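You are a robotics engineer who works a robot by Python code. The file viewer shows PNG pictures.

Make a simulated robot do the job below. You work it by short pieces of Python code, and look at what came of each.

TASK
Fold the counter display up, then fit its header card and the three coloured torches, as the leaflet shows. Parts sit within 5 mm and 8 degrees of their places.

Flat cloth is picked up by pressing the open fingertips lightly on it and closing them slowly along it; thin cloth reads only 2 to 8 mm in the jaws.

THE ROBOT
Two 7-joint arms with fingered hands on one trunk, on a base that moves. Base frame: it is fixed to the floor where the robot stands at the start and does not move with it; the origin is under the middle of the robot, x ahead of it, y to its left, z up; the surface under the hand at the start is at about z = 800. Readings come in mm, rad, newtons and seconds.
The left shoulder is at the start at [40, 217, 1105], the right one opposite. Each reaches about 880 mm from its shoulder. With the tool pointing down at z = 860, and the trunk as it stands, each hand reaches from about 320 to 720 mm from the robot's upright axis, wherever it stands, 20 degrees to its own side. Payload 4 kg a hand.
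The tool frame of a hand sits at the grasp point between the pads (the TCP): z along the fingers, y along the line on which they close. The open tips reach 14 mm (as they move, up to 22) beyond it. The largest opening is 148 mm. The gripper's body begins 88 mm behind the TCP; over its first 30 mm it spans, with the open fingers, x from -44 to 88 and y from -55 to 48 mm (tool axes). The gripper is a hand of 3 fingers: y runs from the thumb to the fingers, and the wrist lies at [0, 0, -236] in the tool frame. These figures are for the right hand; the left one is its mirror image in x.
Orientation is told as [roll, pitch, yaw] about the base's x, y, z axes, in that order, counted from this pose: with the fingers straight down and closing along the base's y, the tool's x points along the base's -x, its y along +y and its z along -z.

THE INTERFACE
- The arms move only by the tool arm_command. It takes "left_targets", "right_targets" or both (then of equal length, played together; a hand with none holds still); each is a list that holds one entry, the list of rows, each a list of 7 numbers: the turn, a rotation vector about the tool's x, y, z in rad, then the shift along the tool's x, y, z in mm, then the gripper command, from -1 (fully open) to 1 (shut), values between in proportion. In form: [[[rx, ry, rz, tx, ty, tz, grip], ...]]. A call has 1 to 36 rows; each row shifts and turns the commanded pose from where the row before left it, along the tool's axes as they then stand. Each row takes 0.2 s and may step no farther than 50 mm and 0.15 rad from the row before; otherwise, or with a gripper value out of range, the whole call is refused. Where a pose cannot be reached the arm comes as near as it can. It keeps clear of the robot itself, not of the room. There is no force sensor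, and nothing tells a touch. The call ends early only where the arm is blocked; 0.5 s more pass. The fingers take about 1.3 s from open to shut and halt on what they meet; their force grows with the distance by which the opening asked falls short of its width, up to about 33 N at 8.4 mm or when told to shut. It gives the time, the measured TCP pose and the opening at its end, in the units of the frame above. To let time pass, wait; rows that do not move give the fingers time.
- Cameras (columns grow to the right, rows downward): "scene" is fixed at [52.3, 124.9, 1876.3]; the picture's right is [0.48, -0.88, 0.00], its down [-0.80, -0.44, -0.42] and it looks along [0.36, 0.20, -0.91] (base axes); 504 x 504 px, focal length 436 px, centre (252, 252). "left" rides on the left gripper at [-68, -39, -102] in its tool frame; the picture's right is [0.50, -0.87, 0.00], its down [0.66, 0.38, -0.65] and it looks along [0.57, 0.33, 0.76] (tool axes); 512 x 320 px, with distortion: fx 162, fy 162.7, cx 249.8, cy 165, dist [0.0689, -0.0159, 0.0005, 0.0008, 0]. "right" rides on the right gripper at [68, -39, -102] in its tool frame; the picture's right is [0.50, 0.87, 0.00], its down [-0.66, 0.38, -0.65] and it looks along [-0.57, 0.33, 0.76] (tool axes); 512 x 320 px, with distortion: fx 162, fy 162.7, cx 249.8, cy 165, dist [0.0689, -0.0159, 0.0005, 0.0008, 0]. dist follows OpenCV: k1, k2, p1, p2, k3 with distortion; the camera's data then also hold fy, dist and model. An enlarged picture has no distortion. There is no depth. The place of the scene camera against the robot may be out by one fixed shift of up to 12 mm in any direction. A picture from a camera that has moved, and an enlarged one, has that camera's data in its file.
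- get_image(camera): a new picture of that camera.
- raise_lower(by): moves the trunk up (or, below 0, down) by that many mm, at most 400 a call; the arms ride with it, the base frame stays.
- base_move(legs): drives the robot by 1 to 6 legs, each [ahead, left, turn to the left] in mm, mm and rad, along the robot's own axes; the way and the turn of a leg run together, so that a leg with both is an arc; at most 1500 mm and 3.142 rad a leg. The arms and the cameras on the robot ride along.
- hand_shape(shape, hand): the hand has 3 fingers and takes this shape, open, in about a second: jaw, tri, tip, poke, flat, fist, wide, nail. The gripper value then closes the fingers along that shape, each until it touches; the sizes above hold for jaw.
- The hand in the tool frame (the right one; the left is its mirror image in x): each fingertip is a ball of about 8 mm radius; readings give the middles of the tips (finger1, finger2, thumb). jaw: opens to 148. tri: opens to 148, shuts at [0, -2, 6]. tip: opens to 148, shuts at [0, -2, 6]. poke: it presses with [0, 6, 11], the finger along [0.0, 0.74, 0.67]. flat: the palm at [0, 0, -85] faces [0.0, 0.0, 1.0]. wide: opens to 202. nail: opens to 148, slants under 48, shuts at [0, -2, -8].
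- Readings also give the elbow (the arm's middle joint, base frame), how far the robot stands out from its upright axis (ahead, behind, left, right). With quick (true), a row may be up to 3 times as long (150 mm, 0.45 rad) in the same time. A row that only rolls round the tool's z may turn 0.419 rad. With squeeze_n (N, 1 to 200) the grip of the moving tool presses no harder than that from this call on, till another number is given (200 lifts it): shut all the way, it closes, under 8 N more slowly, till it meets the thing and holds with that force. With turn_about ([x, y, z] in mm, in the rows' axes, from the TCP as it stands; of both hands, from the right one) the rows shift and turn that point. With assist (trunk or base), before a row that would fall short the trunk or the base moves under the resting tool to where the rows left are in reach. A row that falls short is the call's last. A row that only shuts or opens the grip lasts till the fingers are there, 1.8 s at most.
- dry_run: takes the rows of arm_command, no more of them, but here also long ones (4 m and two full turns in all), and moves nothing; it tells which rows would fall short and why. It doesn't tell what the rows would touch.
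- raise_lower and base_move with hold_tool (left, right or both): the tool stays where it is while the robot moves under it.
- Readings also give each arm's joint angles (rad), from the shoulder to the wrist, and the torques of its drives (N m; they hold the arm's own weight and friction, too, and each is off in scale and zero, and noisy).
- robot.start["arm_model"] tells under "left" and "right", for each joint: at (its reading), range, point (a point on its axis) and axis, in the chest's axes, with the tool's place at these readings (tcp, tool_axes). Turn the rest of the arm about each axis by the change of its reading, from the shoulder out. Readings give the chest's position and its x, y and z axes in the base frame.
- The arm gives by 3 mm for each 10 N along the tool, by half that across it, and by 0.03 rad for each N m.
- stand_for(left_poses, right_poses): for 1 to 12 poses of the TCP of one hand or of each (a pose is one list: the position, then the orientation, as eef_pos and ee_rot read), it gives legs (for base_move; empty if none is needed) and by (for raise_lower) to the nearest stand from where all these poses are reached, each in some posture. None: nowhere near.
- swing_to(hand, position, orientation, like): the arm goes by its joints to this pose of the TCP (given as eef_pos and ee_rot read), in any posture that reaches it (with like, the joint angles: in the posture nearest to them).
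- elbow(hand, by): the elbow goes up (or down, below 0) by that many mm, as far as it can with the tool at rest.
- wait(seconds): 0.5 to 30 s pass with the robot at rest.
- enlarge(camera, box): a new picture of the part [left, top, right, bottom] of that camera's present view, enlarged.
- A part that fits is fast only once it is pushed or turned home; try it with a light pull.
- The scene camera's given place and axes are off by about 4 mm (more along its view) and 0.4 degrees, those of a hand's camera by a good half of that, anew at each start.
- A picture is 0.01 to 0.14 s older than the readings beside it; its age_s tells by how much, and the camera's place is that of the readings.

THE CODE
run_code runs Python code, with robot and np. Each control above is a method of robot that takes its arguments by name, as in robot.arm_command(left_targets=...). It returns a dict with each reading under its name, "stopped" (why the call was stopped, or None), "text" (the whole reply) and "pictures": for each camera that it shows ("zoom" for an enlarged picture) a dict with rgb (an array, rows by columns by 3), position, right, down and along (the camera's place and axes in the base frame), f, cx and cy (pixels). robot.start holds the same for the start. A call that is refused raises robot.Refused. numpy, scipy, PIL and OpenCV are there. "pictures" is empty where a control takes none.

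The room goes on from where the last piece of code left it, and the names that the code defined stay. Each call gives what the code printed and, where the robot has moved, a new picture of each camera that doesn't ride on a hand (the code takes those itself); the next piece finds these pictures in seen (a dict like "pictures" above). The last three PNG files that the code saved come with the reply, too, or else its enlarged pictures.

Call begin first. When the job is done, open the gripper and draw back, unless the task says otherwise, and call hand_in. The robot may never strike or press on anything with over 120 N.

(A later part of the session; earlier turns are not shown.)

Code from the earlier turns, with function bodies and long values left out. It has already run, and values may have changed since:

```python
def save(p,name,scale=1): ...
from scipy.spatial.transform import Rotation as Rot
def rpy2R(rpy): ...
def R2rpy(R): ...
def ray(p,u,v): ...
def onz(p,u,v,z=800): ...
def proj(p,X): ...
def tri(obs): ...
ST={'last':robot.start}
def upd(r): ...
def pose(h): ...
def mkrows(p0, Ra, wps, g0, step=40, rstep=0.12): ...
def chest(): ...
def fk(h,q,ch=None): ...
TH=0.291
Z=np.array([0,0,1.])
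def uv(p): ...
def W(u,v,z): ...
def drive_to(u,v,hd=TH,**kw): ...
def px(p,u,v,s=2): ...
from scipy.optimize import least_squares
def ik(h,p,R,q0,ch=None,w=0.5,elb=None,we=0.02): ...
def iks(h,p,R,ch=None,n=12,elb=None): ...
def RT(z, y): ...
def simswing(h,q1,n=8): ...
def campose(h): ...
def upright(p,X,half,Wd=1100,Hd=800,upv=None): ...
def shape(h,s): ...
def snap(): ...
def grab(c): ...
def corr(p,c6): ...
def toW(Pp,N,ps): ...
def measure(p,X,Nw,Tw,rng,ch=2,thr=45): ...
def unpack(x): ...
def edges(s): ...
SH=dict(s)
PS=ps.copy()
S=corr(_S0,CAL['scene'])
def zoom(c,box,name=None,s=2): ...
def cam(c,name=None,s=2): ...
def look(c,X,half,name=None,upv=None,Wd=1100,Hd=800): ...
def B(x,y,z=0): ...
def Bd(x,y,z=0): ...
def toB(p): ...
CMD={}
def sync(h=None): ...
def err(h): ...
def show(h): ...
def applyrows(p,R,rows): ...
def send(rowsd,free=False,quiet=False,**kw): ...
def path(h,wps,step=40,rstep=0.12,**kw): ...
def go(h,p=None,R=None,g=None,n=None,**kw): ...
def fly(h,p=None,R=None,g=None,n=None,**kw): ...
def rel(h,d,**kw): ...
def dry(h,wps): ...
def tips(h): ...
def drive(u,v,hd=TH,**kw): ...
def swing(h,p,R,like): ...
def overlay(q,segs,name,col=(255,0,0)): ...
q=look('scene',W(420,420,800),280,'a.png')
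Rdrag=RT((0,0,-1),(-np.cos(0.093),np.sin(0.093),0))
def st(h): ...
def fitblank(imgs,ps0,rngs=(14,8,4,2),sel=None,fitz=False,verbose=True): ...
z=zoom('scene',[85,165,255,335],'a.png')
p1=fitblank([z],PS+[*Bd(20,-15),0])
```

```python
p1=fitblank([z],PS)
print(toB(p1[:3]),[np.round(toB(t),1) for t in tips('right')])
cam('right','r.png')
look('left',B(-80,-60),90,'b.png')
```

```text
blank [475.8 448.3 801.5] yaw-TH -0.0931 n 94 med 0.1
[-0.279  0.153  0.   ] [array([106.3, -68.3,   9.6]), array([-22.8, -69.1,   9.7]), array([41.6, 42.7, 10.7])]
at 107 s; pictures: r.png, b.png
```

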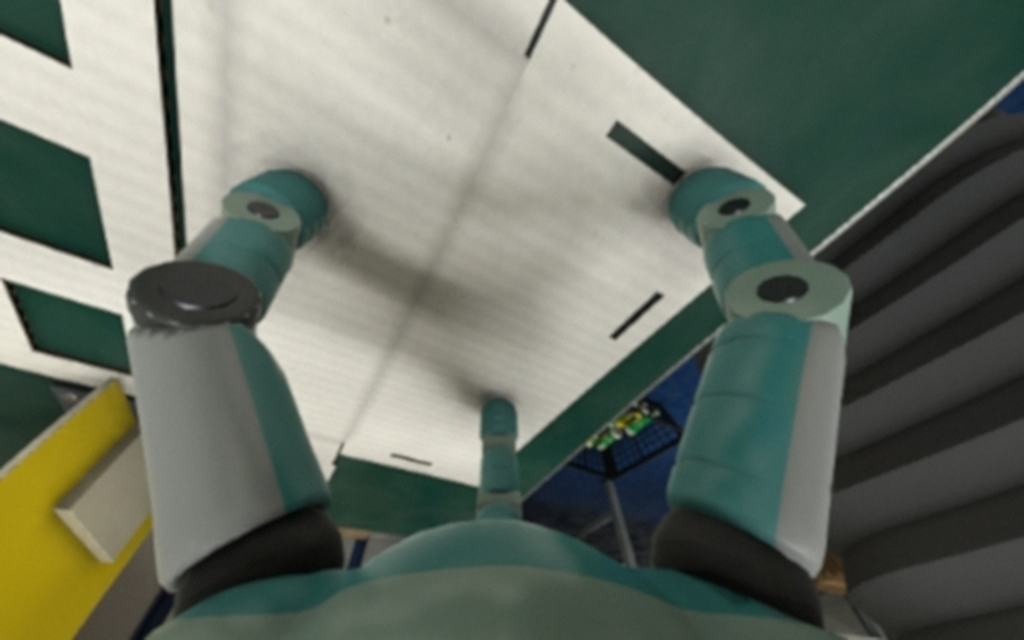

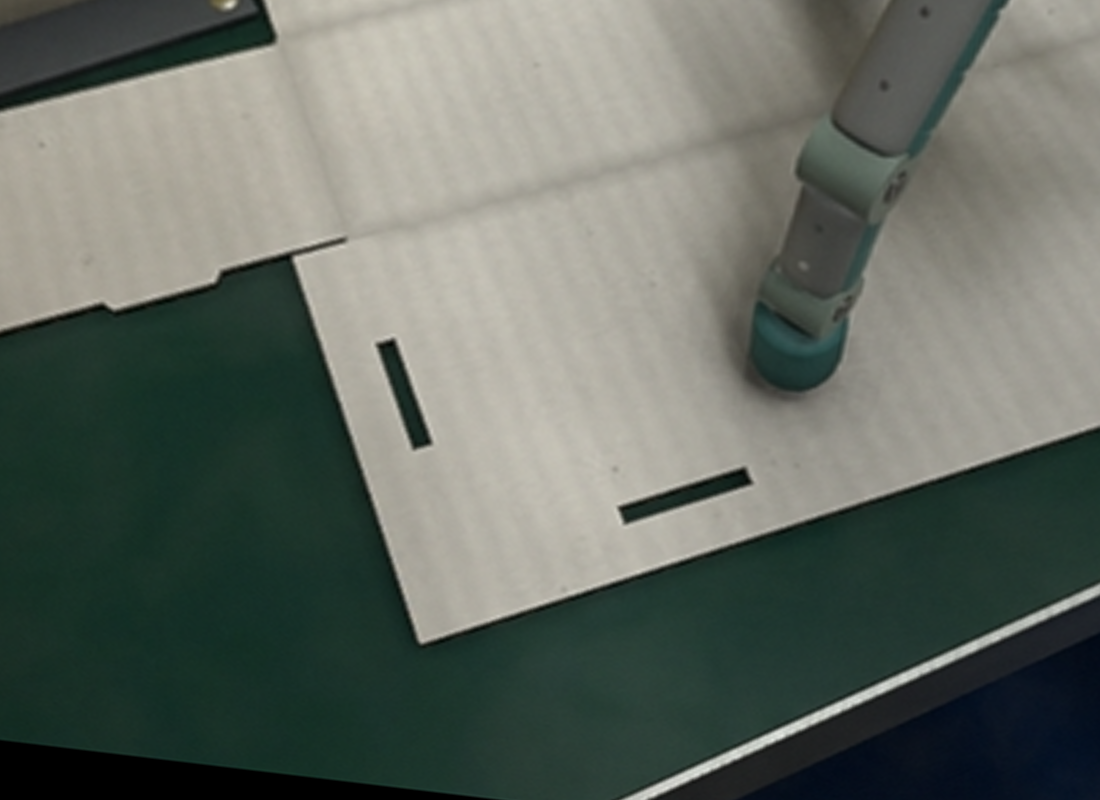

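```python
rel('right',[0,0,40],free=True)
def RB(z,y):
    z=Bd(*z);z/=np.linalg.norm(z);y=Bd(*y);y=y-z*(y@z);y/=np.linalg.norm(y);return np.stack([np.cross(y,z),y,z],1)
Rh=RB((0,0.45,-1),(0,-1,0))
def at(X,R,off): return np.array(X,float)-R@np.array(off,float)
FO=np.array([0,20.3,6])
print(dry('right',[(at(B(40,122,45),Rh,FO),Rh),(at(B(40,122,5),Rh,FO),Rh)]))
fly('right',at(B(40,122,45),Rh,FO),Rh,g=0.12)
fly('right',at(B(40,122,14),Rh,FO),Rh)
print([np.round(toB(t),1) for t in tips('right')],ST['last']['right_fingertips'])
cam('right','r.png')
```

```text
right uvz [440.3 407.6 853.1] B [ 43.6 -31.4  51.6] err [-0.6 -3.5 -0.4] [-0.001  0.    -0.001] open 133.1 q [ 1.42  0.09 -1.78  1.43 -2.17  1.58  1.  ] elb [ 353.  152. 1162.]
every row is in reach
right uvz [610.1 394.7 860.1] B [ 40.6 138.9  58.6] err [ 0.8 -0.7 -0.2] [0.    0.003 0.004] open 64.4 q [ 1.41 -0.01 -1.83  1.02 -2.38  1.33  0.93] elb [ 353.  187. 1161.]
right uvz [611.3 394.4 827.5] B [ 40.8 140.1  26. ] err [ 1.9 -1.  -1.8] [0.001 0.004 0.002] open 65.4 q [ 1.35 -0.03 -1.83  0.96 -2.4   1.27  0.94] elb [ 346.  193. 1138.]
[array([ 75.4, 124.2,  12. ]), array([  6.1, 124. ,  11.8]), array([ 40.2, 178.2,  37.5])] [[34.6, 20.2, 6.3], [-34.7, 20.4, 6.4], [-0.5, -39.5, 5.0]]
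at 110 s; pictures: scene, r.png
```

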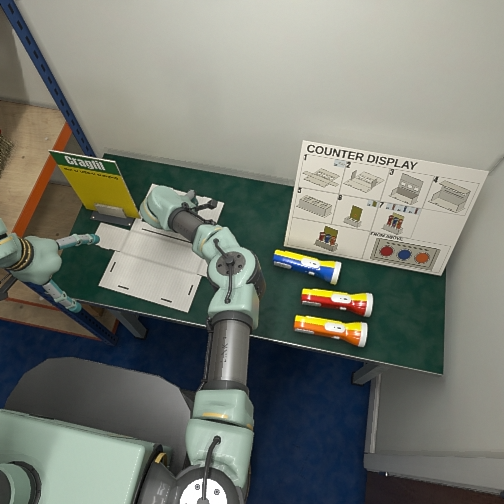

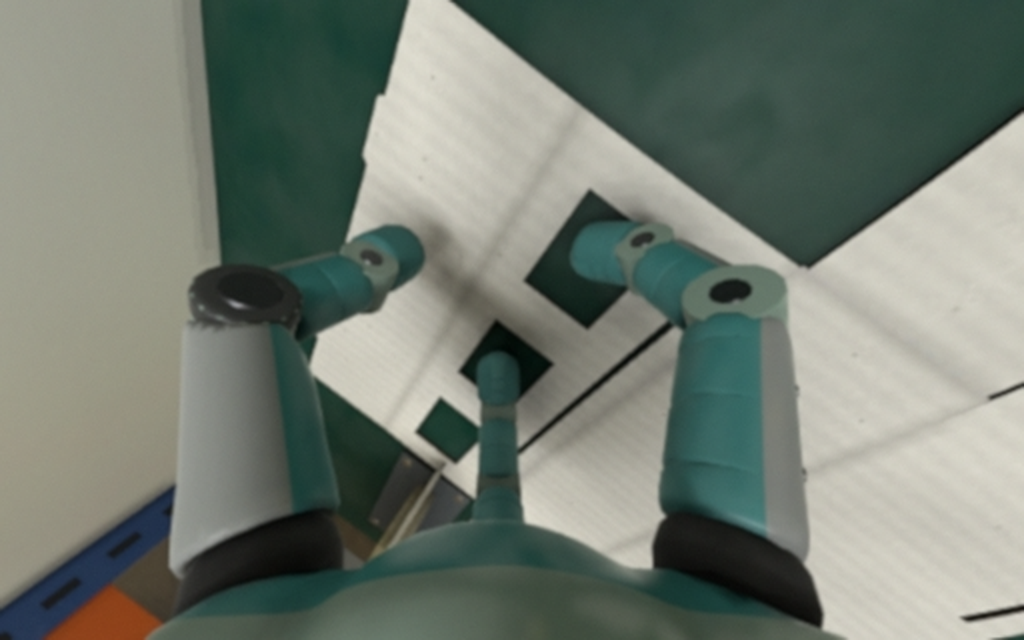

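```python
for dz in (-4,-2,-1.5):
    rel('right',[0,0,dz],quiet=True);st('right')
rel('right',Bd(20,-22),step=6,quiet=True);st('right')
print([np.round(toB(t),1) for t in tips('right')])
z=zoom('scene',[85,165,255,335],'a.png')
cam('right','r.png')
p1=fitblank([z],PS+[*Bd(10,-10),0],rngs=(25,14,8,4,2));print(toB(p1[:3]))
```

```text
right err [-0.644  0.375 -0.904] [-0.002  0.004 -0.001] tipz [8.3, 8.0, 33.6] [[34.6, 20.2, 6.3], [-34.7, 20.4, 6.4], [-0.5, -39.5, 5.0]] [18.34, -1.44, 5.48, -0.41, -0.4, -0.2, -0.01]
right err [-0.213  0.768  0.796] [0.001 0.002 0.003] tipz [7.9, 7.7, 33.4] [[34.6, 20.2, 6.3], [-34.7, 20.4, 6.4], [-0.5, -39.5, 5.0]] [17.5, -1.8, 5.23, -0.02, -0.23, -0.05, 0.0]
right err [-0.491  1.582  2.296] [0.001 0.002 0.001] tipz [9.5, 8.9, 33.4] [[34.4, 18.5, 5.2], [-33.5, 18.7, 5.9], [-0.5, -39.5, 5.0]] [16.64, -1.97, 5.0, -0.4, -0.01, -0.16, 0.03]
right err [-1.638  2.48   2.596] [0.002 0.    0.003] tipz [8.2, 8.5, 33.7] [[32.9, 20.0, 6.3], [-35.9, 19.9, 6.1], [-0.5, -39.5, 5.0]] [16.16, 0.21, 4.84, 0.33, 0.28, 0.38, -0.09]
[array([90.9, 99.4,  8.2]), array([22.1, 99.2,  8.5]), array([ 57.4, 153.1,  33.7])]
blank [469.9 447.3 801.5] yaw-TH -0.1061 n 84 med 0.08
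[ 1.263 -5.649  0.   ]
at 114 s; pictures: scene, a.png, r.png
```

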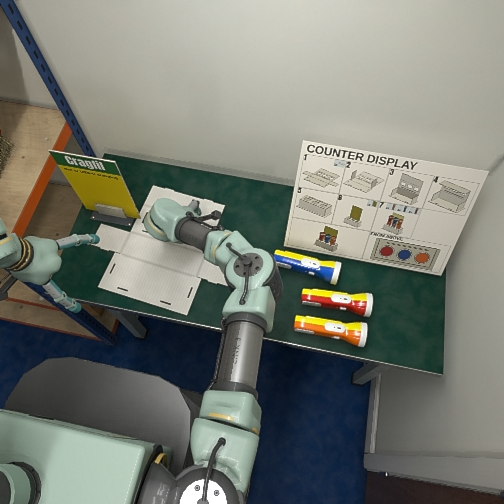

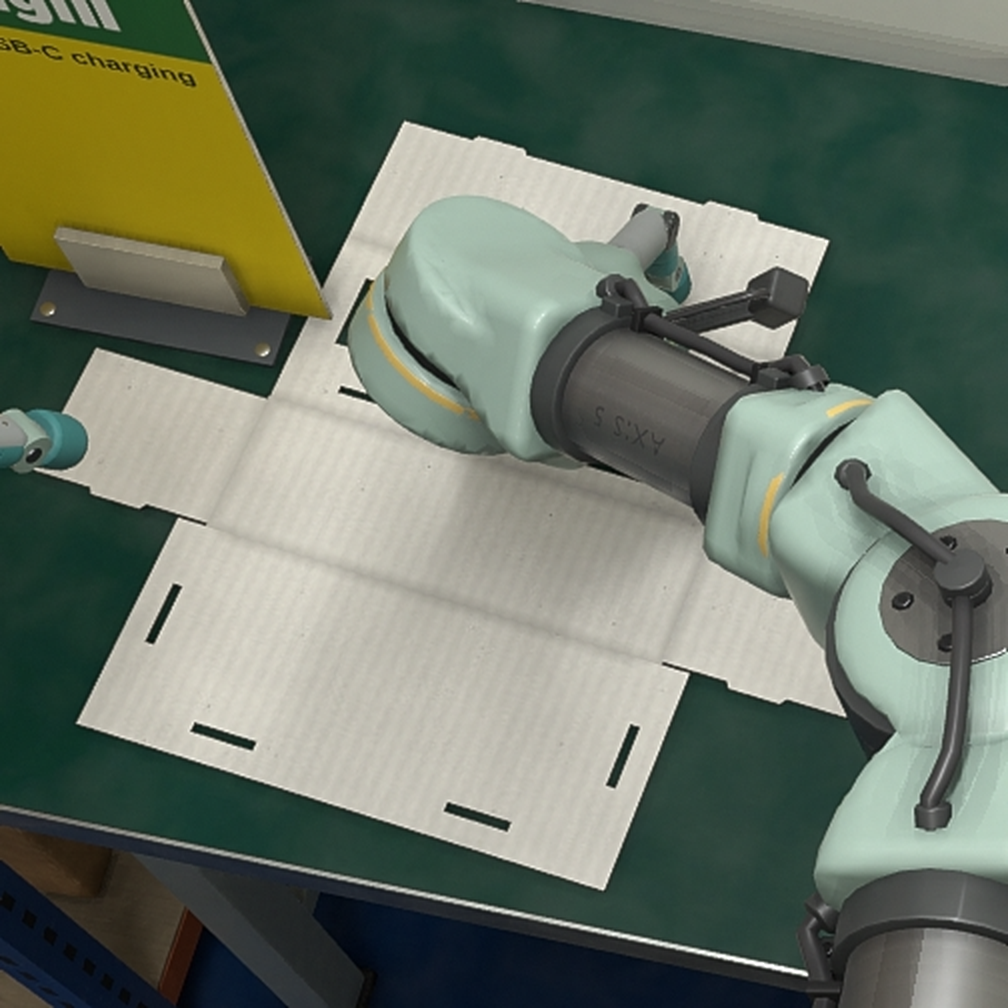

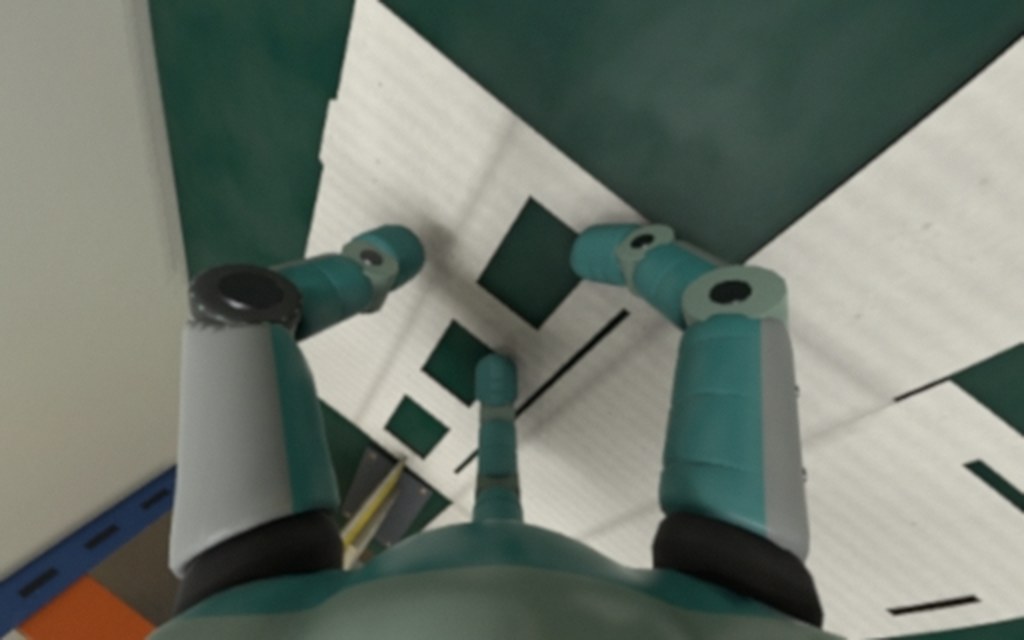

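```python
PS=p1
look('left',tips('right')[:2].mean(0),45,'a.png')
look('right',tips('right')[1],25,'b.png')
look('right',tips('right')[0],25,'c.png')
```

```text
at 114 s; pictures: a.png, b.png, c.png
```

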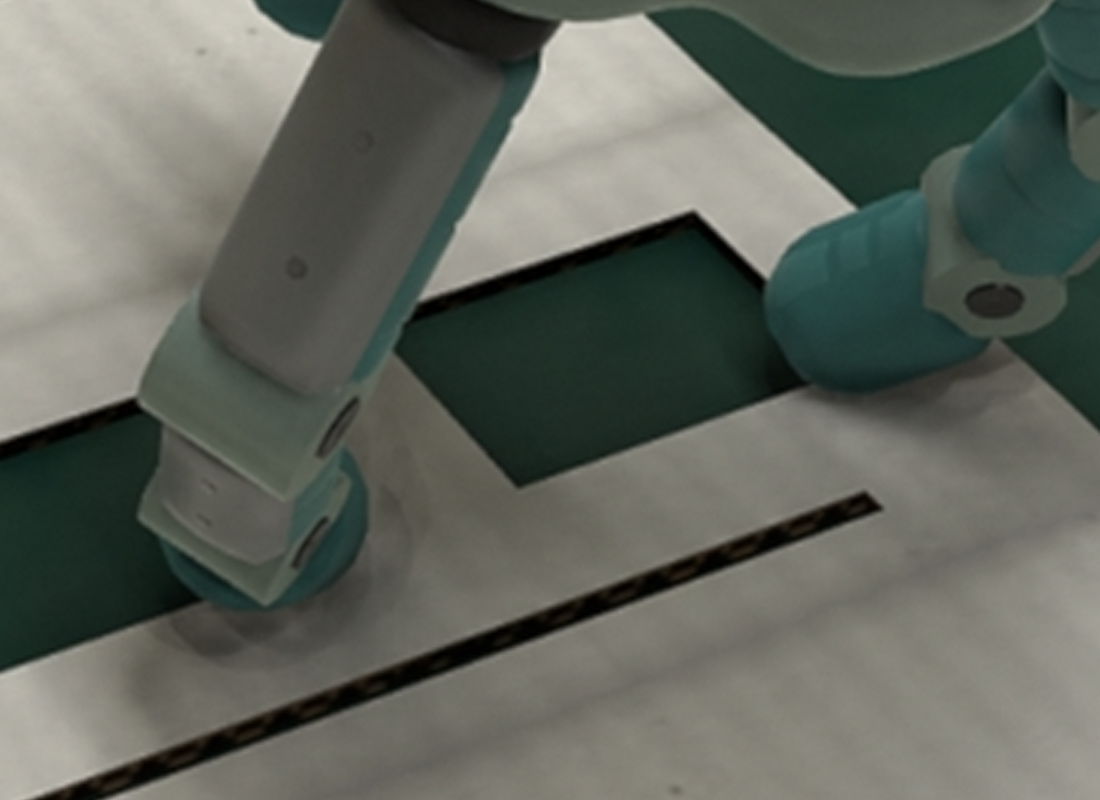

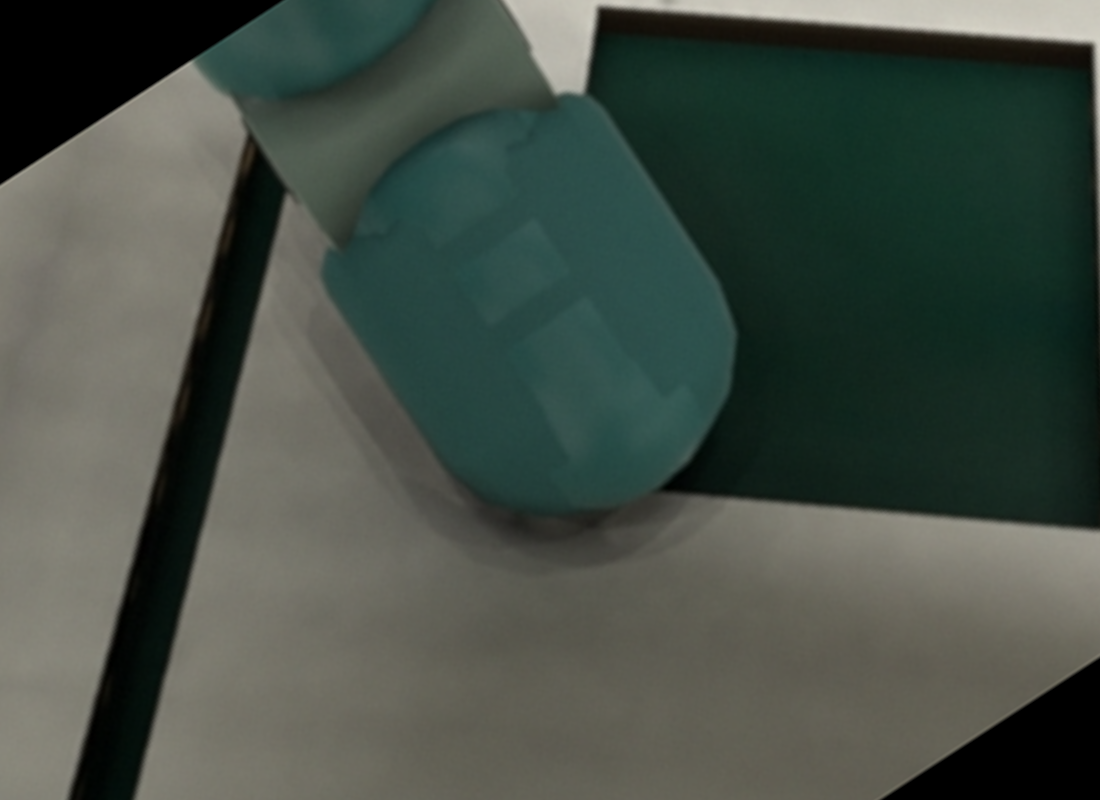

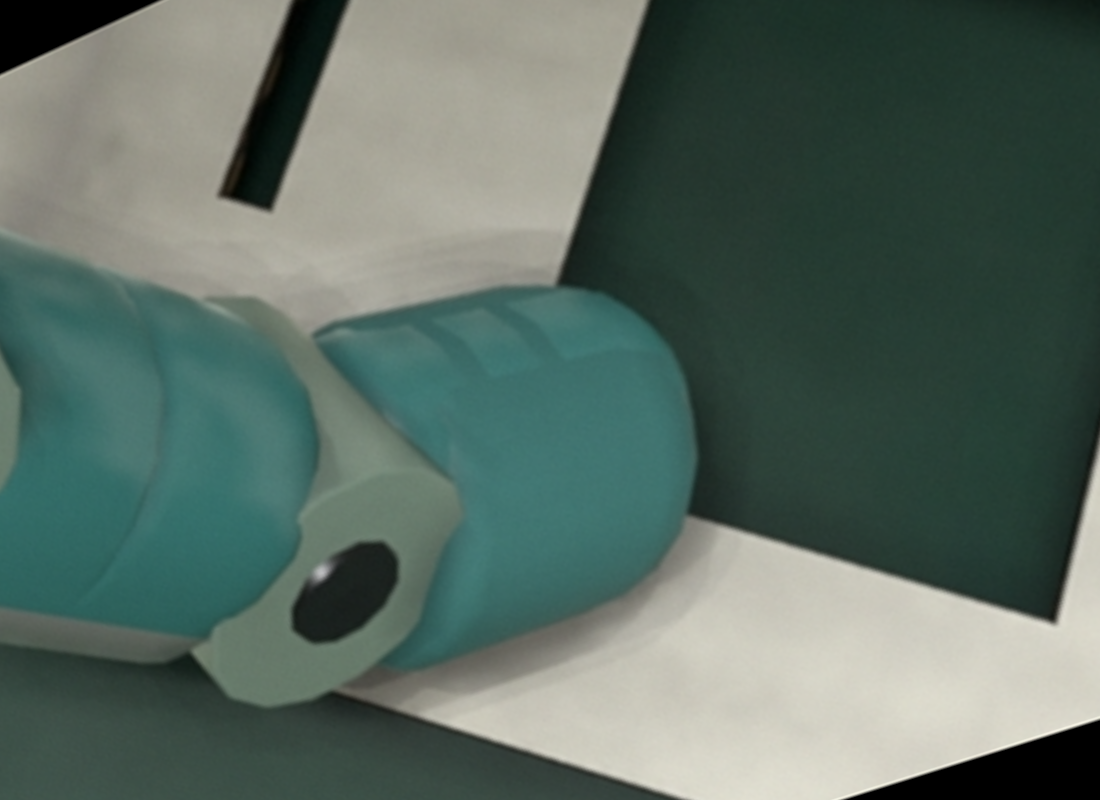

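```python
def upblank(guess=(0,0),box=None,name=None,rngs=(25,14,8,4,2),**kw):
    global PS
    c=proj(S,B(guess[0],guess[1]+60))[0]
    z=zoom('scene',np.round([c[0]-85,c[1]-85,c[0]+85,c[1]+85]),name)
    p1=fitblank([z],PS+[*Bd(*guess),0],rngs=rngs,**kw);print('moved',np.round(toB(p1[:3]),1),round(p1[3]-PS[3],4));PS=p1
    return z
rel('right',Bd(10,-12),step=2,quiet=True);st('right')
z=upblank((5,-6))
print([np.round(toB(t),1) for t in tips('right')])
cam('right','r.png')
```

```text
right err [-0.29   1.905  2.596] [ 0.004 -0.001  0.001] tipz [8.4, 8.6, 33.8] [[34.7, 20.0, 6.0], [-34.9, 20.1, 6.0], [-0.5, -39.5, 5.0]] [15.92, 0.49, 4.99, 0.78, 0.21, 0.41, -0.12]
blank [456.2 436.3 801.5] yaw-TH -0.0942 n 86 med 0.08
moved [ 12.4 -12.4   0. ] 0.0119
[array([ 89.4, 106.9,   8.4]), array([ 19.8, 106.6,   8.6]), array([ 54.2, 160.6,  33.8])]
at 116 s; pictures: scene, r.png
```

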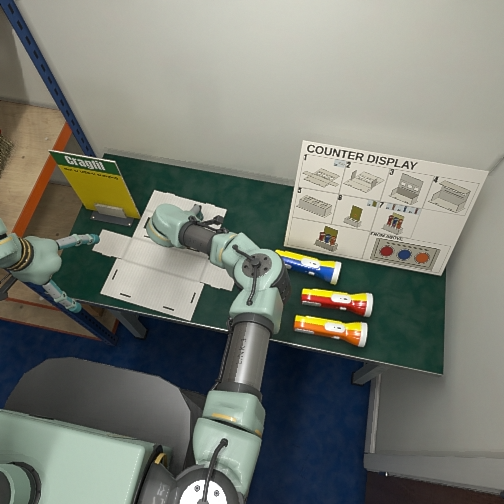

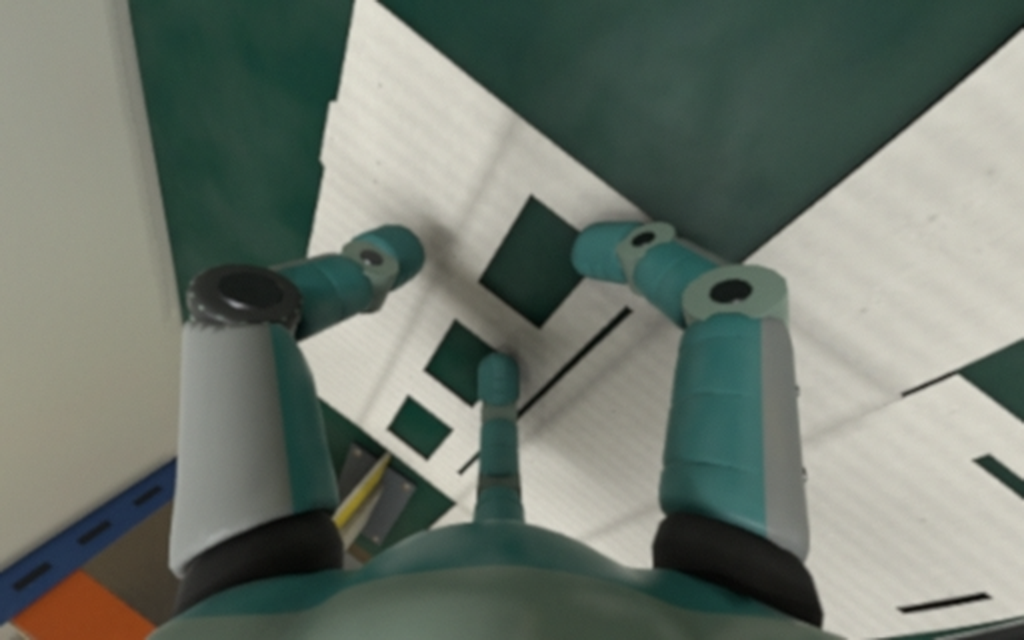

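```python
for zz in (700,800,900): print(uv(onz(S,100,358,zz)))
def carry(h,du,dv,dyaw,step=3):
    # move the hand so that the blank origin shifts by du,dv and turns by dyaw
    Rz=Rot.from_euler('z',dyaw).as_matrix();o=PS[:3].copy();p,R=CMD[h]
    go(h,o+W(du,dv,0)+Rz@(p-o),Rz@R,step=step,quiet=True);st(h)
    return np.array([*(o+W(du,dv,0)),PS[3]+dyaw])
def upblank(ps=None,name=None,rngs=(20,12,8,4,2),**kw):
    global PS
    if ps is not None: PS=np.array(ps,float)
    c=proj(S,B(0,60))[0]
    z=zoom('scene',np.round([c[0]-90,c[1]-90,c[0]+90,c[1]+90]),name)
    p1=fitblank([z],PS,rngs=rngs,**kw);print('vs guess',np.round(toB(p1[:3]),1),round(p1[3]-PS[3],4));PS=p1
    return z
z=upblank(carry('right',-35,-30,0.04))
print([np.round(toB(t),1) for t in tips('right')])
z=upblank(carry('right',-35,-28,0.04))
print([np.round(toB(t),1) for t in tips('right')])
cam('right','r.png')
```

```text
[216.094 551.691 700.   ]
[204.657 514.075 800.   ]
[193.22  476.458 900.   ]
right err [0.712 2.219 4.996] [ 0.005 -0.004 -0.   ] tipz [10.4, 11.2, 36.3] [[33.9, 20.3, 6.1], [-35.8, 20.0, 5.9], [-0.5, -39.5, 5.0]] [14.73, 1.03, 5.0, 0.63, 0.39, 0.39, -0.22]
blank [422.2 410.5 801.5] yaw-TH -0.0921 n 98 med 0.1
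vs guess [-4.2  0.8  0. ] -0.0379
[array([ 88.2, 110.3,  10.4]), array([ 18.6, 107.8,  11.2]), array([ 51.9, 162.9,  36.3])]
right err [0.533 1.666 3.696] [ 0.005 -0.008 -0.005] tipz [9.1, 10.3, 35.1] [[33.9, 20.3, 6.1], [-35.1, 20.2, 5.2], [-0.5, -39.5, 5.0]] [13.05, 1.71, 3.99, 1.1, 0.62, 0.56, -0.2]
blank [389.  385.2 801.5] yaw-TH -0.0766 n 100 med 0.11
vs guess [-2.8  1.7  0. ] -0.0245
[array([ 88.8, 110.7,   9.1]), array([ 20. , 106.3,  10.3]), array([ 51.5, 162.5,  35.1])]
at 122 s; pictures: scene, r.png
```

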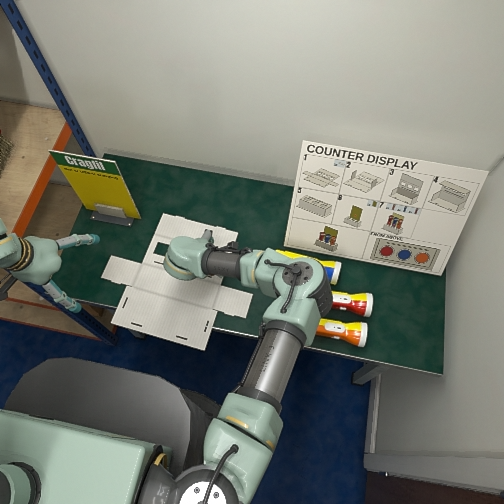

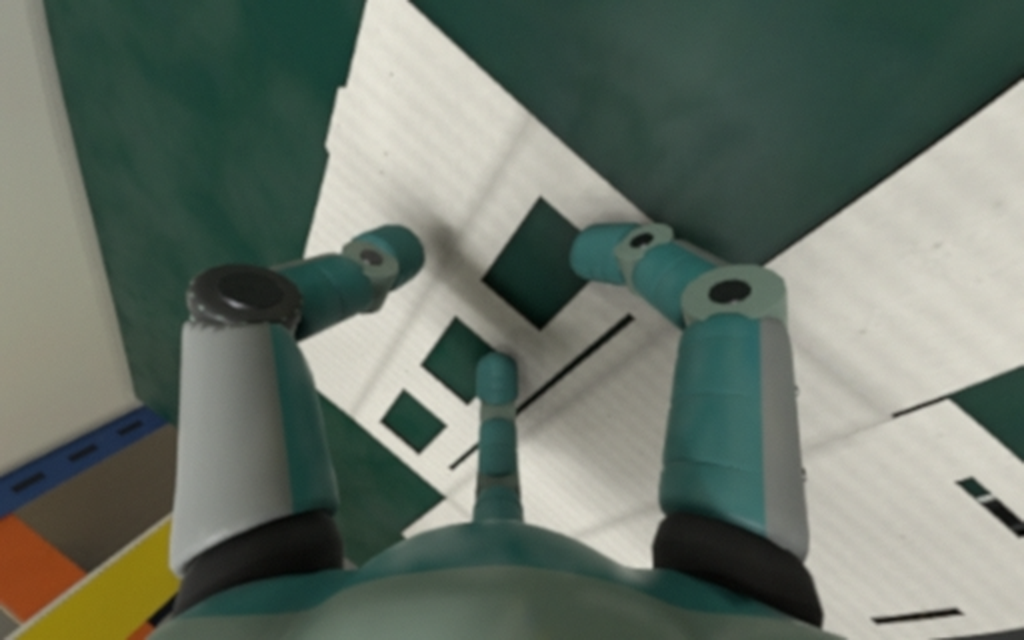

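```python
rel('right',[0,0,45],free=True); sync('right')
drive(-115,370)
Rh=RB((0,0.3,-1),(0,-1,0)); FO=np.array([0,39.5,6])
fly('right',at(B(0,122,40),Rh,FO),Rh,g=-0.92)
fly('right',at(B(0,122,16),Rh,FO),Rh)
print([np.round(toB(t),1) for t in tips('right')],ST['last']['right_fingertips'])
for dz in (-5,-2,-1.5):
    rel('right',[0,0,dz],quiet=True);st('right')
cam('right','r.png')
```

```text
right uvz [507.3 320.2 868.1] B [ 55.7 122.9  66.6] err [-1.3  0.2  2. ] [ 0.006 -0.003  0.001] open 65.5 q [ 1.49  0.32 -1.92  1.73 -2.58  1.42  1.23] elb [ 346.   65. 1188.]
base [-111.955  366.844    0.   ] 0.294 None [609.0, 276.0, 555.0, 371.0]
right uvz [546.5 373.  861.6] B [  0.1 157.9  60.1] err [-0.2 -0.1  3. ] [-0.001 -0.001  0.004] open 135.8 q [ 1.43  0.   -1.81  0.91 -2.19  1.35  0.71] elb [ 288.  183. 1162.]
right uvz [546.3 372.8 833.9] B [  0.3 157.8  32.4] err [-0.3 -0.2 -0.7] [-0.002 -0.     0.001] open 139.8 q [ 1.38 -0.02 -1.81  0.85 -2.2   1.3   0.71] elb [ 284.  190. 1146.]
[array([ 68. , 123.3,  15.2]), array([-67.7, 121. ,  15.5]), array([ -0.3, 234.9,  49.8])] [[67.7, 38.1, 6.6], [-68.0, 40.0, 5.4], [-0.5, -78.8, 5.5]]
right err [-0.279  0.616  0.158] [-0.001 -0.002  0.002] tipz [10.7, 11.1, 45.5] [[67.7, 38.1, 6.6], [-68.0, 40.0, 5.4], [-0.5, -78.8, 5.5]] [18.82, -0.15, 5.34, -0.13, -0.3, -0.22, -0.01]
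right err [0.018 0.213 1.458] [-0.001 -0.002  0.   ] tipz [10.0, 10.4, 44.8] [[67.7, 38.1, 6.6], [-68.0, 40.0, 5.4], [-0.5, -78.8, 5.5]] [18.91, -1.22, 5.39, -0.8, -0.25, -0.24, -0.04]
right err [-0.423  0.137  0.258] [-0.001 -0.002  0.002] tipz [7.3, 7.7, 42.1] [[67.7, 38.1, 6.6], [-68.0, 40.0, 5.4], [-0.5, -78.8, 5.5]] [18.83, -0.27, 5.22, -0.17, -0.27, -0.21, -0.03]
at 129 s; pictures: scene, r.png
```

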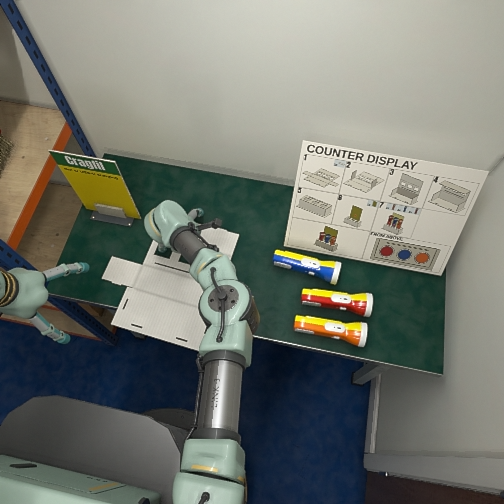

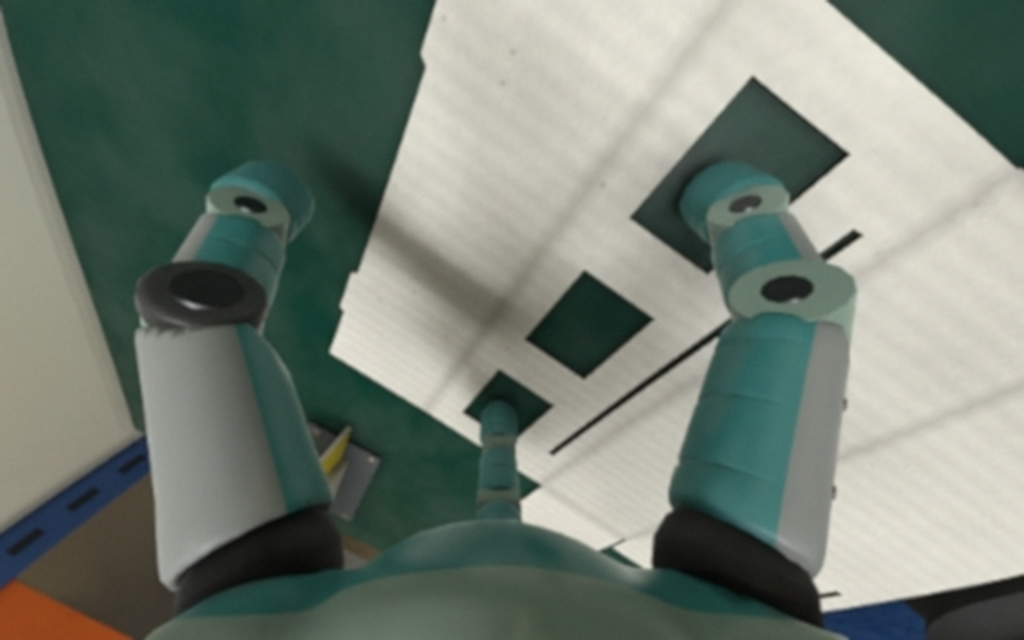

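```python
rel('right',[0,0,-1],quiet=True);st('right')
rel('right',Bd(0,-13),step=4,quiet=True);st('right')
z=upblank(carry('right',-40,0,0.0766))
print([np.round(toB(t),1) for t in tips('right')])
cam('right','r.png')
```

```text
right err [-0.384 -0.084  1.158] [-0.001 -0.002  0.002] tipz [7.2, 7.0, 42.0] [[67.7, 38.1, 6.6], [-68.5, 39.4, 6.2], [-0.5, -78.8, 5.5]] [18.57, -0.74, 5.36, -0.8, -0.13, -0.18, -0.12]
right err [-1.417  1.339  0.658] [ 0.001 -0.     0.   ] tipz [6.7, 7.1, 41.4] [[68.8, 39.9, 6.0], [-68.2, 38.7, 6.0], [-0.5, -78.8, 5.5]] [17.84, -0.53, 4.86, -0.02, -0.01, 0.18, -0.08]
right err [-1.068  0.11   0.258] [-0.002  0.007 -0.005] tipz [6.1, 6.3, 40.4] [[69.3, 39.6, 6.8], [-68.7, 40.1, 6.0], [-0.5, -78.8, 5.5]] [17.4, -0.15, 5.81, 0.37, 0.18, 0.11, 0.01]
blank [347.4 379.2 801.5] yaw-TH -0.0043 n 77 med 0.14
vs guess [ 6.  -1.7  0. ] -0.0043
[array([ 62.7, 109.4,   6.1]), array([-75.3, 108.8,   6.3]), array([ -7.1, 222.7,  40.4])]
at 134 s; pictures: scene, r.png
```

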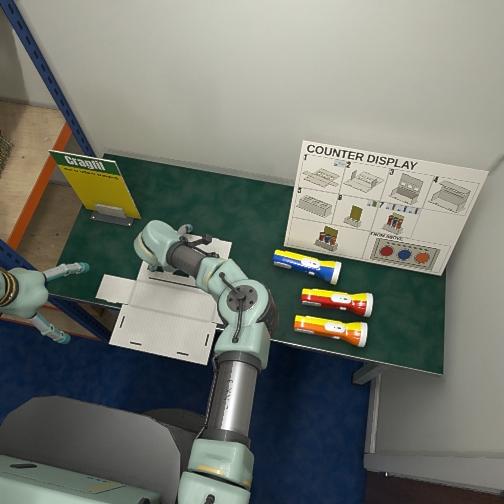

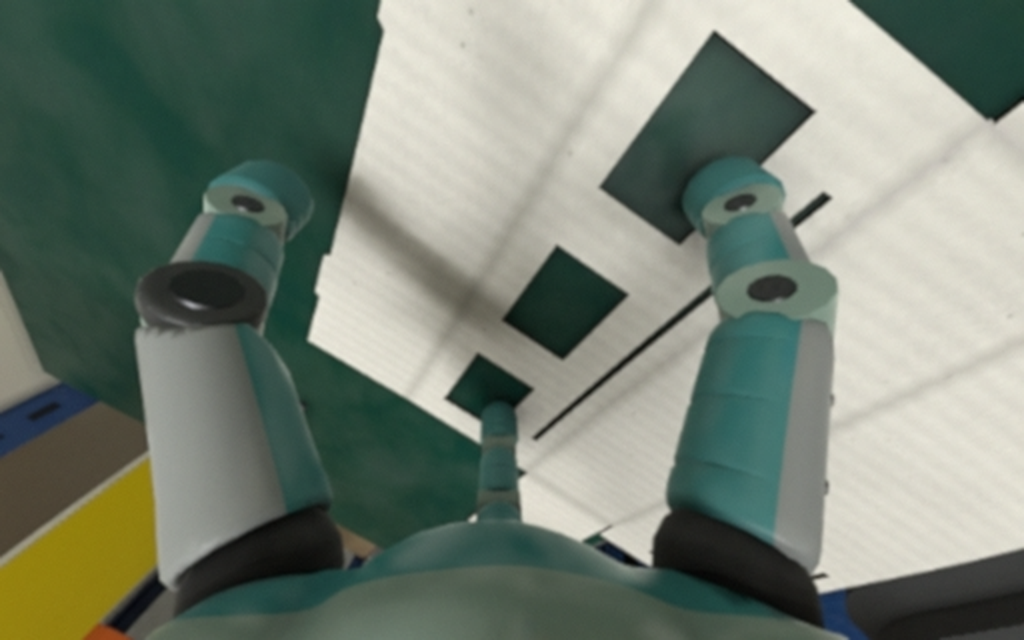

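```python
z=upblank(carry('right',-35,0,0.0),sel=lambda P:P[:,1]>0)
print([np.round(toB(t),1) for t in tips('right')])
rel('right',[0,0,3],quiet=True)
q=look('left',B(-130,0),110,'a.png')
def outline(z=0):
    s=SH;pts=[(-s['fw'],0),(-s['fw'],-s['fd']),(s['fw'],-s['fd']),(s['fw'],0),(s['wl'],0.5),(s['wl'],67.3),(110.5,67.3),(110.5,227.7),(-110.5,227.7),(-110.5,67.3),(-s['wl'],67.3),(-s['wl'],0.5),(-s['fw'],0)]
    return [(B(*a,z),B(*b,z)) for a,b in zip(pts,pts[1:])]
overlay(q,outline(),'a.png')
```

```text
right err [-0.618  1.167  1.158] [-0.002  0.001 -0.004] tipz [6.8, 7.0, 41.8] [[69.3, 39.6, 6.8], [-68.7, 40.1, 6.0], [-0.5, -78.8, 5.5]] [15.04, -0.38, 5.18, 1.04, 0.51, 0.29, 0.04]
blank [313.2 379.1 801.5] yaw-TH 0.0013 n 37 med 0.1
vs guess [0.1 0.9 0. ] 0.0056
[array([ 62.2, 108.8,   6.8]), array([-75.8, 108.8,   7. ]), array([ -7.1, 222.2,  41.8])]
at 138 s; pictures: scene, a.png
```

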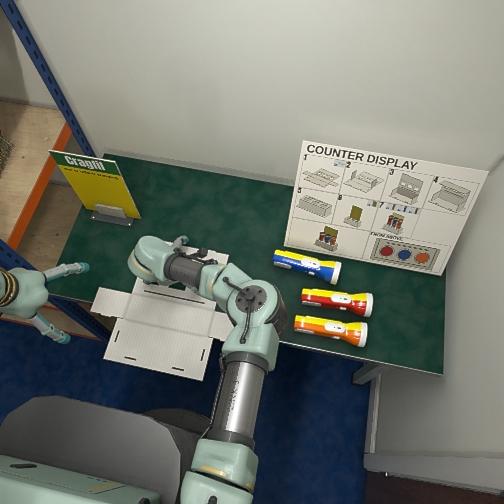

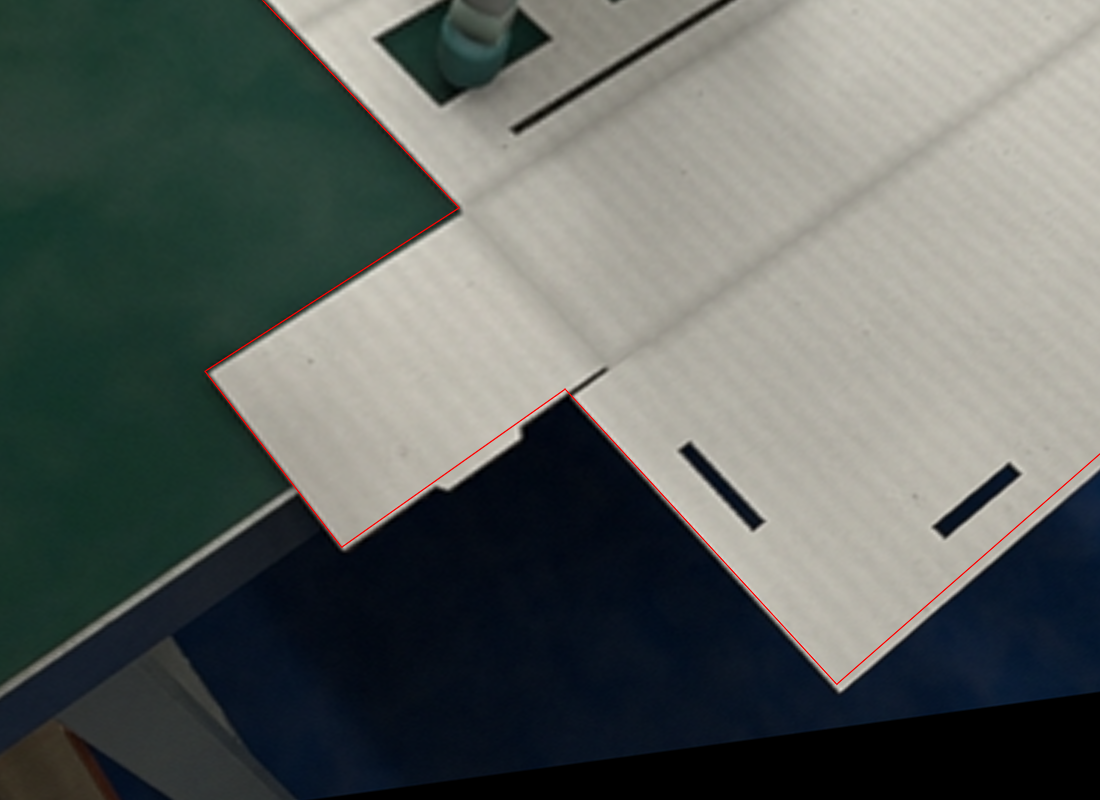

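```python
rel('right',[0,0,70],free=True)
fly('right',W(460,270,960),RT((0.3,0.2,-1),(-0.3,1,0)),g=-0.5)
drive(-260,379)
def Rlift(h,tilt=0.5,roll=0.5,yaw=0.0):
    s=1 if h=='right' else -1
    z=np.array([np.cos(tilt)*np.cos(yaw),s*np.cos(tilt)*np.sin(yaw),-np.sin(tilt)])
    up=np.array([0,0,1.])-z*z[2];up/=np.linalg.norm(up);out=np.cross(z,up)*s
    return RT(z,up*np.cos(roll)+out*np.sin(roll))
print(uv(Rlift('right')[:,1]))
CH=(W(-255,379,1140),Rot.from_euler('z',TH).as_matrix())
for yaw in (0,0.4):
    R=Rlift('right',yaw=yaw);print('lift',yaw);iks('right',at(B(180,10,-13),R,[0,-50,6]),R,CH,elb=W(-100,-100,900),n=16)
for y in [(0,1,0),(-1,0,0),(1,0,0)]:
    print('hold',y);iks('right',B(10,48,15),RT((0.5,0.6,-1),y),CH,elb=W(0,-100,1100),n=16)
```

```text
right uvz [459.1 384.9 898.2] B [ -5.6 145.9  96.7] err [ 0.1 -0.2  0.4] [-0.    -0.    -0.005] open 141.6 q [ 1.53  0.14 -1.84  1.46 -2.31  1.46  1.01] elb [ 293.  133. 1204.]
right uvz [458.4 270.1 958.4] B [109.2 145.  156.9] err [-1.6  0.1 -1.6] [ 0.004 -0.001 -0.002] open 105.4 q [ 1.41  0.57 -1.47  1.74 -2.36  1.57  1.98] elb [ 248.  -21. 1178.]
base [-263.395  381.928    0.   ] 0.295 None [624.0, 276.0, 555.0, 454.0]
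[ 0.421 -0.479  0.77 ]
lift 0
[ 0.59  0.66 -0.9   2.01  2.7   1.44 -1.99] elb [-35. -44. 898.] margin 0.16
[ 0.58  0.66 -0.9   2.01  0.38 -1.44  1.98] elb [-35. -44. 898.] margin 0.51
[ 1.7   0.5  -2.54  2.01  0.43 -1.45 -2.99] elb [ 111.    0. 1160.] margin 0.01
lift 0.4
[ 1.33  0.89 -1.93  1.9   2.85  0.74 -1.17] elb [  23. -106. 1071.] margin 0.01
[ 1.72 -0.34  2.56  1.9   0.09 -1.68 -1.54] elb [ 132.  265. 1169.] margin 0.01
[ 0.51  0.74 -0.71  1.9   0.68 -0.92  1.25] elb [-59. -71. 905.] margin 0.61
[ 1.72 -0.34  2.56  1.9   2.21  1.68  0.58] elb [ 132.  265. 1169.] margin 0.01
hold (0, 1, 0)
[ 1.34  0.44 -1.65  1.5  -2.18  0.86  2.41] elb [ 115.   31. 1060.] margin 0.6
[ 1.81  0.18 -2.53  1.5  -2.05  0.11 -2.99] elb [ 139.  111. 1202.] margin 0.01
[ 1.34  0.44 -1.65  1.5   1.41 -0.86 -0.28] elb [ 115.   31. 1060.] margin 0.84
hold (-1, 0, 0)
[ 1.34  0.44 -1.65  1.5  -2.18  0.86  1.07] elb [ 115.   31. 1060.] margin 0.68
[ 0.89  0.31 -0.87  1.5   1.3  -1.46 -1.77] elb [ 70.  73. 933.] margin 0.71
[ 1.34  0.44 -1.65  1.5   1.41 -0.86 -1.62] elb [ 115.   31. 1060.] margin 0.84
hold (1, 0, 0)
[ 1.34  0.44 -1.65  1.5   1.41 -0.86  1.52] elb [ 115.   31. 1060.] margin 0.84
[ 1.34  0.44 -1.65  1.5  -2.18  0.86 -2.07] elb [ 115.   31. 1060.] margin 0.68
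at 143 s; pictures: scene
```

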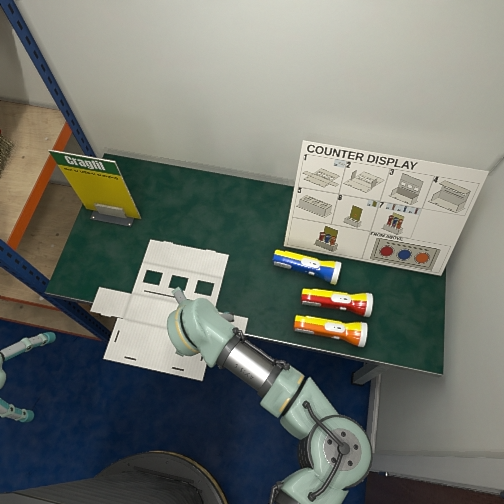

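```python
rel('right',[0,0,60],free=True)
def trunk(by,**kw):
    r=upd(robot.raise_lower(by=by,**kw)); sync(); print('trunk',r['chest position'],r['stopped'],r['trunk travel left (down, up)']); return r
trunk(-80)
z=upblank(sel=lambda P:P[:,1]>0)
RL=Rlift('left'); TO=np.array([0,-50,6])
pl=at(B(-200,-70,80),RL,TO)
ql1,e=ik('left',pl,RL,[0.58,0.66,-0.9,2.01,0.38,-1.44,1.98]);print(ql1,e)
simswing('left',ql1,9)
```

```text
right uvz [ 311.   283.  1019.6] B [ 96.1  -2.4 218.1] err [ 3.2  1.9 -0.8] [-0.003  0.004 -0.002] open 110.2 q [ 1.52  0.56 -1.44  1.74 -2.29  1.66  1.94] elb [ 105.   -3. 1213.]
trunk [-354.0, 291.4, 1144.9] None [-316.0, 190.0]
blank [309.9 380.1 801.5] yaw-TH -0.0071 n 72 med 0.1
vs guess [-1.  -3.3  0. ] -0.0084
[ 0.58   0.797 -0.784  2.432  0.701 -1.852  2.132] 0.002324542816253575
[122. 569. 953.] wrist [  64.  590. 1181.] elb [  22.  866. 1196.]
[ 66. 469. 959.] wrist [  67.  585. 1164.] elb [  31.  862. 1163.]
[  25.  390. 1017.] wrist [  68.  582. 1147.] elb [  34.  859. 1128.]
[  31.  350. 1103.] wrist [  68.  581. 1129.] elb [  33.  856. 1092.]
[  91.  355. 1171.] wrist [  67.  582. 1111.] elb [  26.  852. 1057.]
[ 180.  399. 1182.] wrist [  65.  584. 1093.] elb [  13.  850. 1022.]
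[ 255.  465. 1127.] wrist [  62.  589. 1075.] elb [ -4. 847. 989.]
[ 283.  537. 1027.] wrist [  57.  596. 1056.] elb [-27. 844. 959.]
[257. 605. 923.] wrist [  50.  605. 1036.] elb [-54. 842. 932.]
at 146 s; pictures: scene, 250_zoom.png
```

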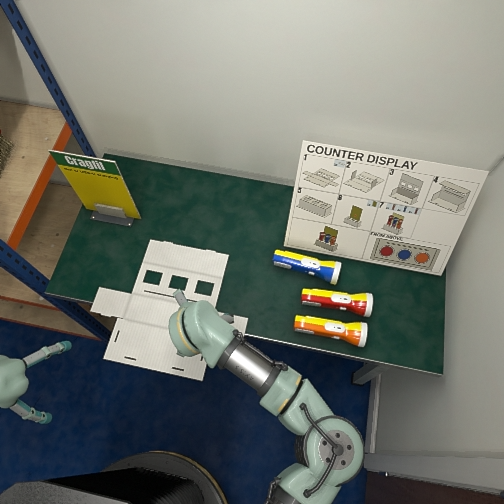

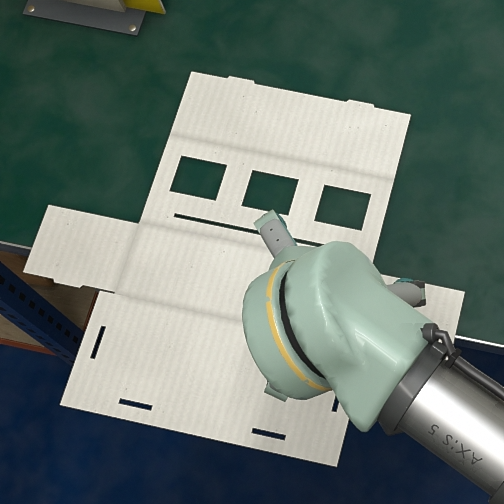

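```python
def simq(h,qs,n=5):
    q0=np.array(ST['last'][h+'_joint angles'])
    for q1 in qs:
        q1=np.array(q1);p0=fk(h,q0)[0];p1=fk(h,q1)[0];d=(p1-p0)/max(1e-6,np.linalg.norm(p1-p0))
        for s in np.linspace(0,1,n+1)[1:]:
            p,R,pts=fk(h,q0+(q1-q0)*s); print(np.round(uv(p)),'wrist',np.round(uv(pts[5])),'elb',np.round(uv(pts[3])),'dev',round(np.linalg.norm(np.cross(p-p0,d))))
        print('--');q0=q1
def jswing(h,q):
    p,R,_=fk(h,np.array(q)); r=swing(h,p,R,q); return r
print(ST['last']['left_joint angles'])
qA=[0.6,0.8,-0.7,2.3,-2.2,1.0,2.4];qB=[0.5,0.8,-0.6,2.3,-0.7,-0.3,2.3]
simq('left',[qA,qB,ql1],4)
```

```text
[1.789, 0.913, -1.688, 2.452, -2.196, 1.679, 2.604]
[126. 499. 939.] wrist [  77.  584. 1153.] elb [  34.  859. 1130.] dev 22
[132. 446. 938.] wrist [  86.  587. 1121.] elb [  26.  853. 1061.] dev 32
[147. 420. 945.] wrist [  92.  601. 1085.] elb [ -2. 848. 995.] dev 25
[171. 427. 946.] wrist [  90.  626. 1042.] elb [-50. 844. 938.] dev 0
--
[ 152.  403. 1014.] wrist [  88.  629. 1040.] elb [-55. 845. 934.] dev 57
[ 157.  412. 1084.] wrist [  87.  633. 1037.] elb [-60. 845. 931.] dev 79
[ 189.  449. 1134.] wrist [  86.  636. 1035.] elb [-65. 845. 927.] dev 58
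[ 236.  500. 1146.] wrist [  84.  640. 1032.] elb [-70. 846. 924.] dev 0
--
[ 274.  537. 1122.] wrist [  76.  630. 1033.] elb [-66. 845. 926.] dev 41
[ 295.  565. 1063.] wrist [  68.  621. 1034.] elb [-62. 844. 928.] dev 55
[289. 586. 989.] wrist [  59.  612. 1035.] elb [-58. 843. 930.] dev 39
[257. 605. 923.] wrist [  50.  605. 1036.] elb [-54. 842. 932.] dev 0
--
at 146 s; pictures: none, as the robot has not moved
```

```python
Rhold=RT((0.5,0.6,-1),(0,1,0))
fly('right',B(120,30,110),Rhold,g=1)
go('left',g=-0.1,quiet=True)
for q_ in (qA,qB,ql1): jswing('left',q_)
print(ST['last']['left_fingertips'],ST['last']['right_fingertips'])
fly('right',B(15,52,35),Rhold)
print([np.round(toB(t),1) for t in tips('right')])
cam('left','l.png')
```

```text
right uvz [339.7 261.1 910.4] B [118.8  30.6 108.9] err [ 0.6  1.2 -1.1] [-0.004 -0.001 -0.   ] open 38.0 q [ 1.22  0.72 -1.19  1.74 -2.22  1.29  2.05] elb [  60.  -56. 1054.]
left uvz [171.2 425.7 945.4] B [ -44.6 -139.   143.9] err [-0.1 -0.5 -0.5] [-0.001  0.001 -0.001] open 80.9 q [ 0.74  0.88 -0.89  2.31 -2.19  0.84  2.54] elb [-38. 868. 972.]
left uvz [ 235.4  500.5 1145.8] B [-119.9  -75.4  344.3] err [-0.8  0.7 -0.3] [ 0.002 -0.001 -0.001] open 80.9 q [ 0.55  0.84 -0.68  2.31 -0.78 -0.36  2.43] elb [-67. 857. 936.]
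left uvz [259.2 603.1 922.4] B [-222.6  -52.3  120.9] err [ 2.2 -1.3 -0.4] [-0.001 -0.    -0.002] open 80.8 q [ 0.63  0.82 -0.85  2.44  0.71 -1.87  2.19] elb [-51. 845. 944.]
[[-42.0, 23.9, 5.8], [41.1, 24.5, 5.4], [0.1, -48.8, 5.4]] [[4.8, 2.2, 6.9], [-4.6, 2.6, 5.8], [-0.5, -6.1, 5.6]]
right uvz [360.8 365.5 834.6] B [14.2 51.  33.1] err [-1.   0.8 -1.9] [ 0.     0.002 -0.002] open 0.1 q [ 1.13  0.44 -1.24  1.54 -2.4   1.2   2.15] elb [  96.   34. 1008.]
[array([ 9. , 48.9, 26.4]), array([ 9.1, 56.8, 31.6]), array([16.9, 55. , 26.3])]
at 161 s; pictures: scene, l.png
```

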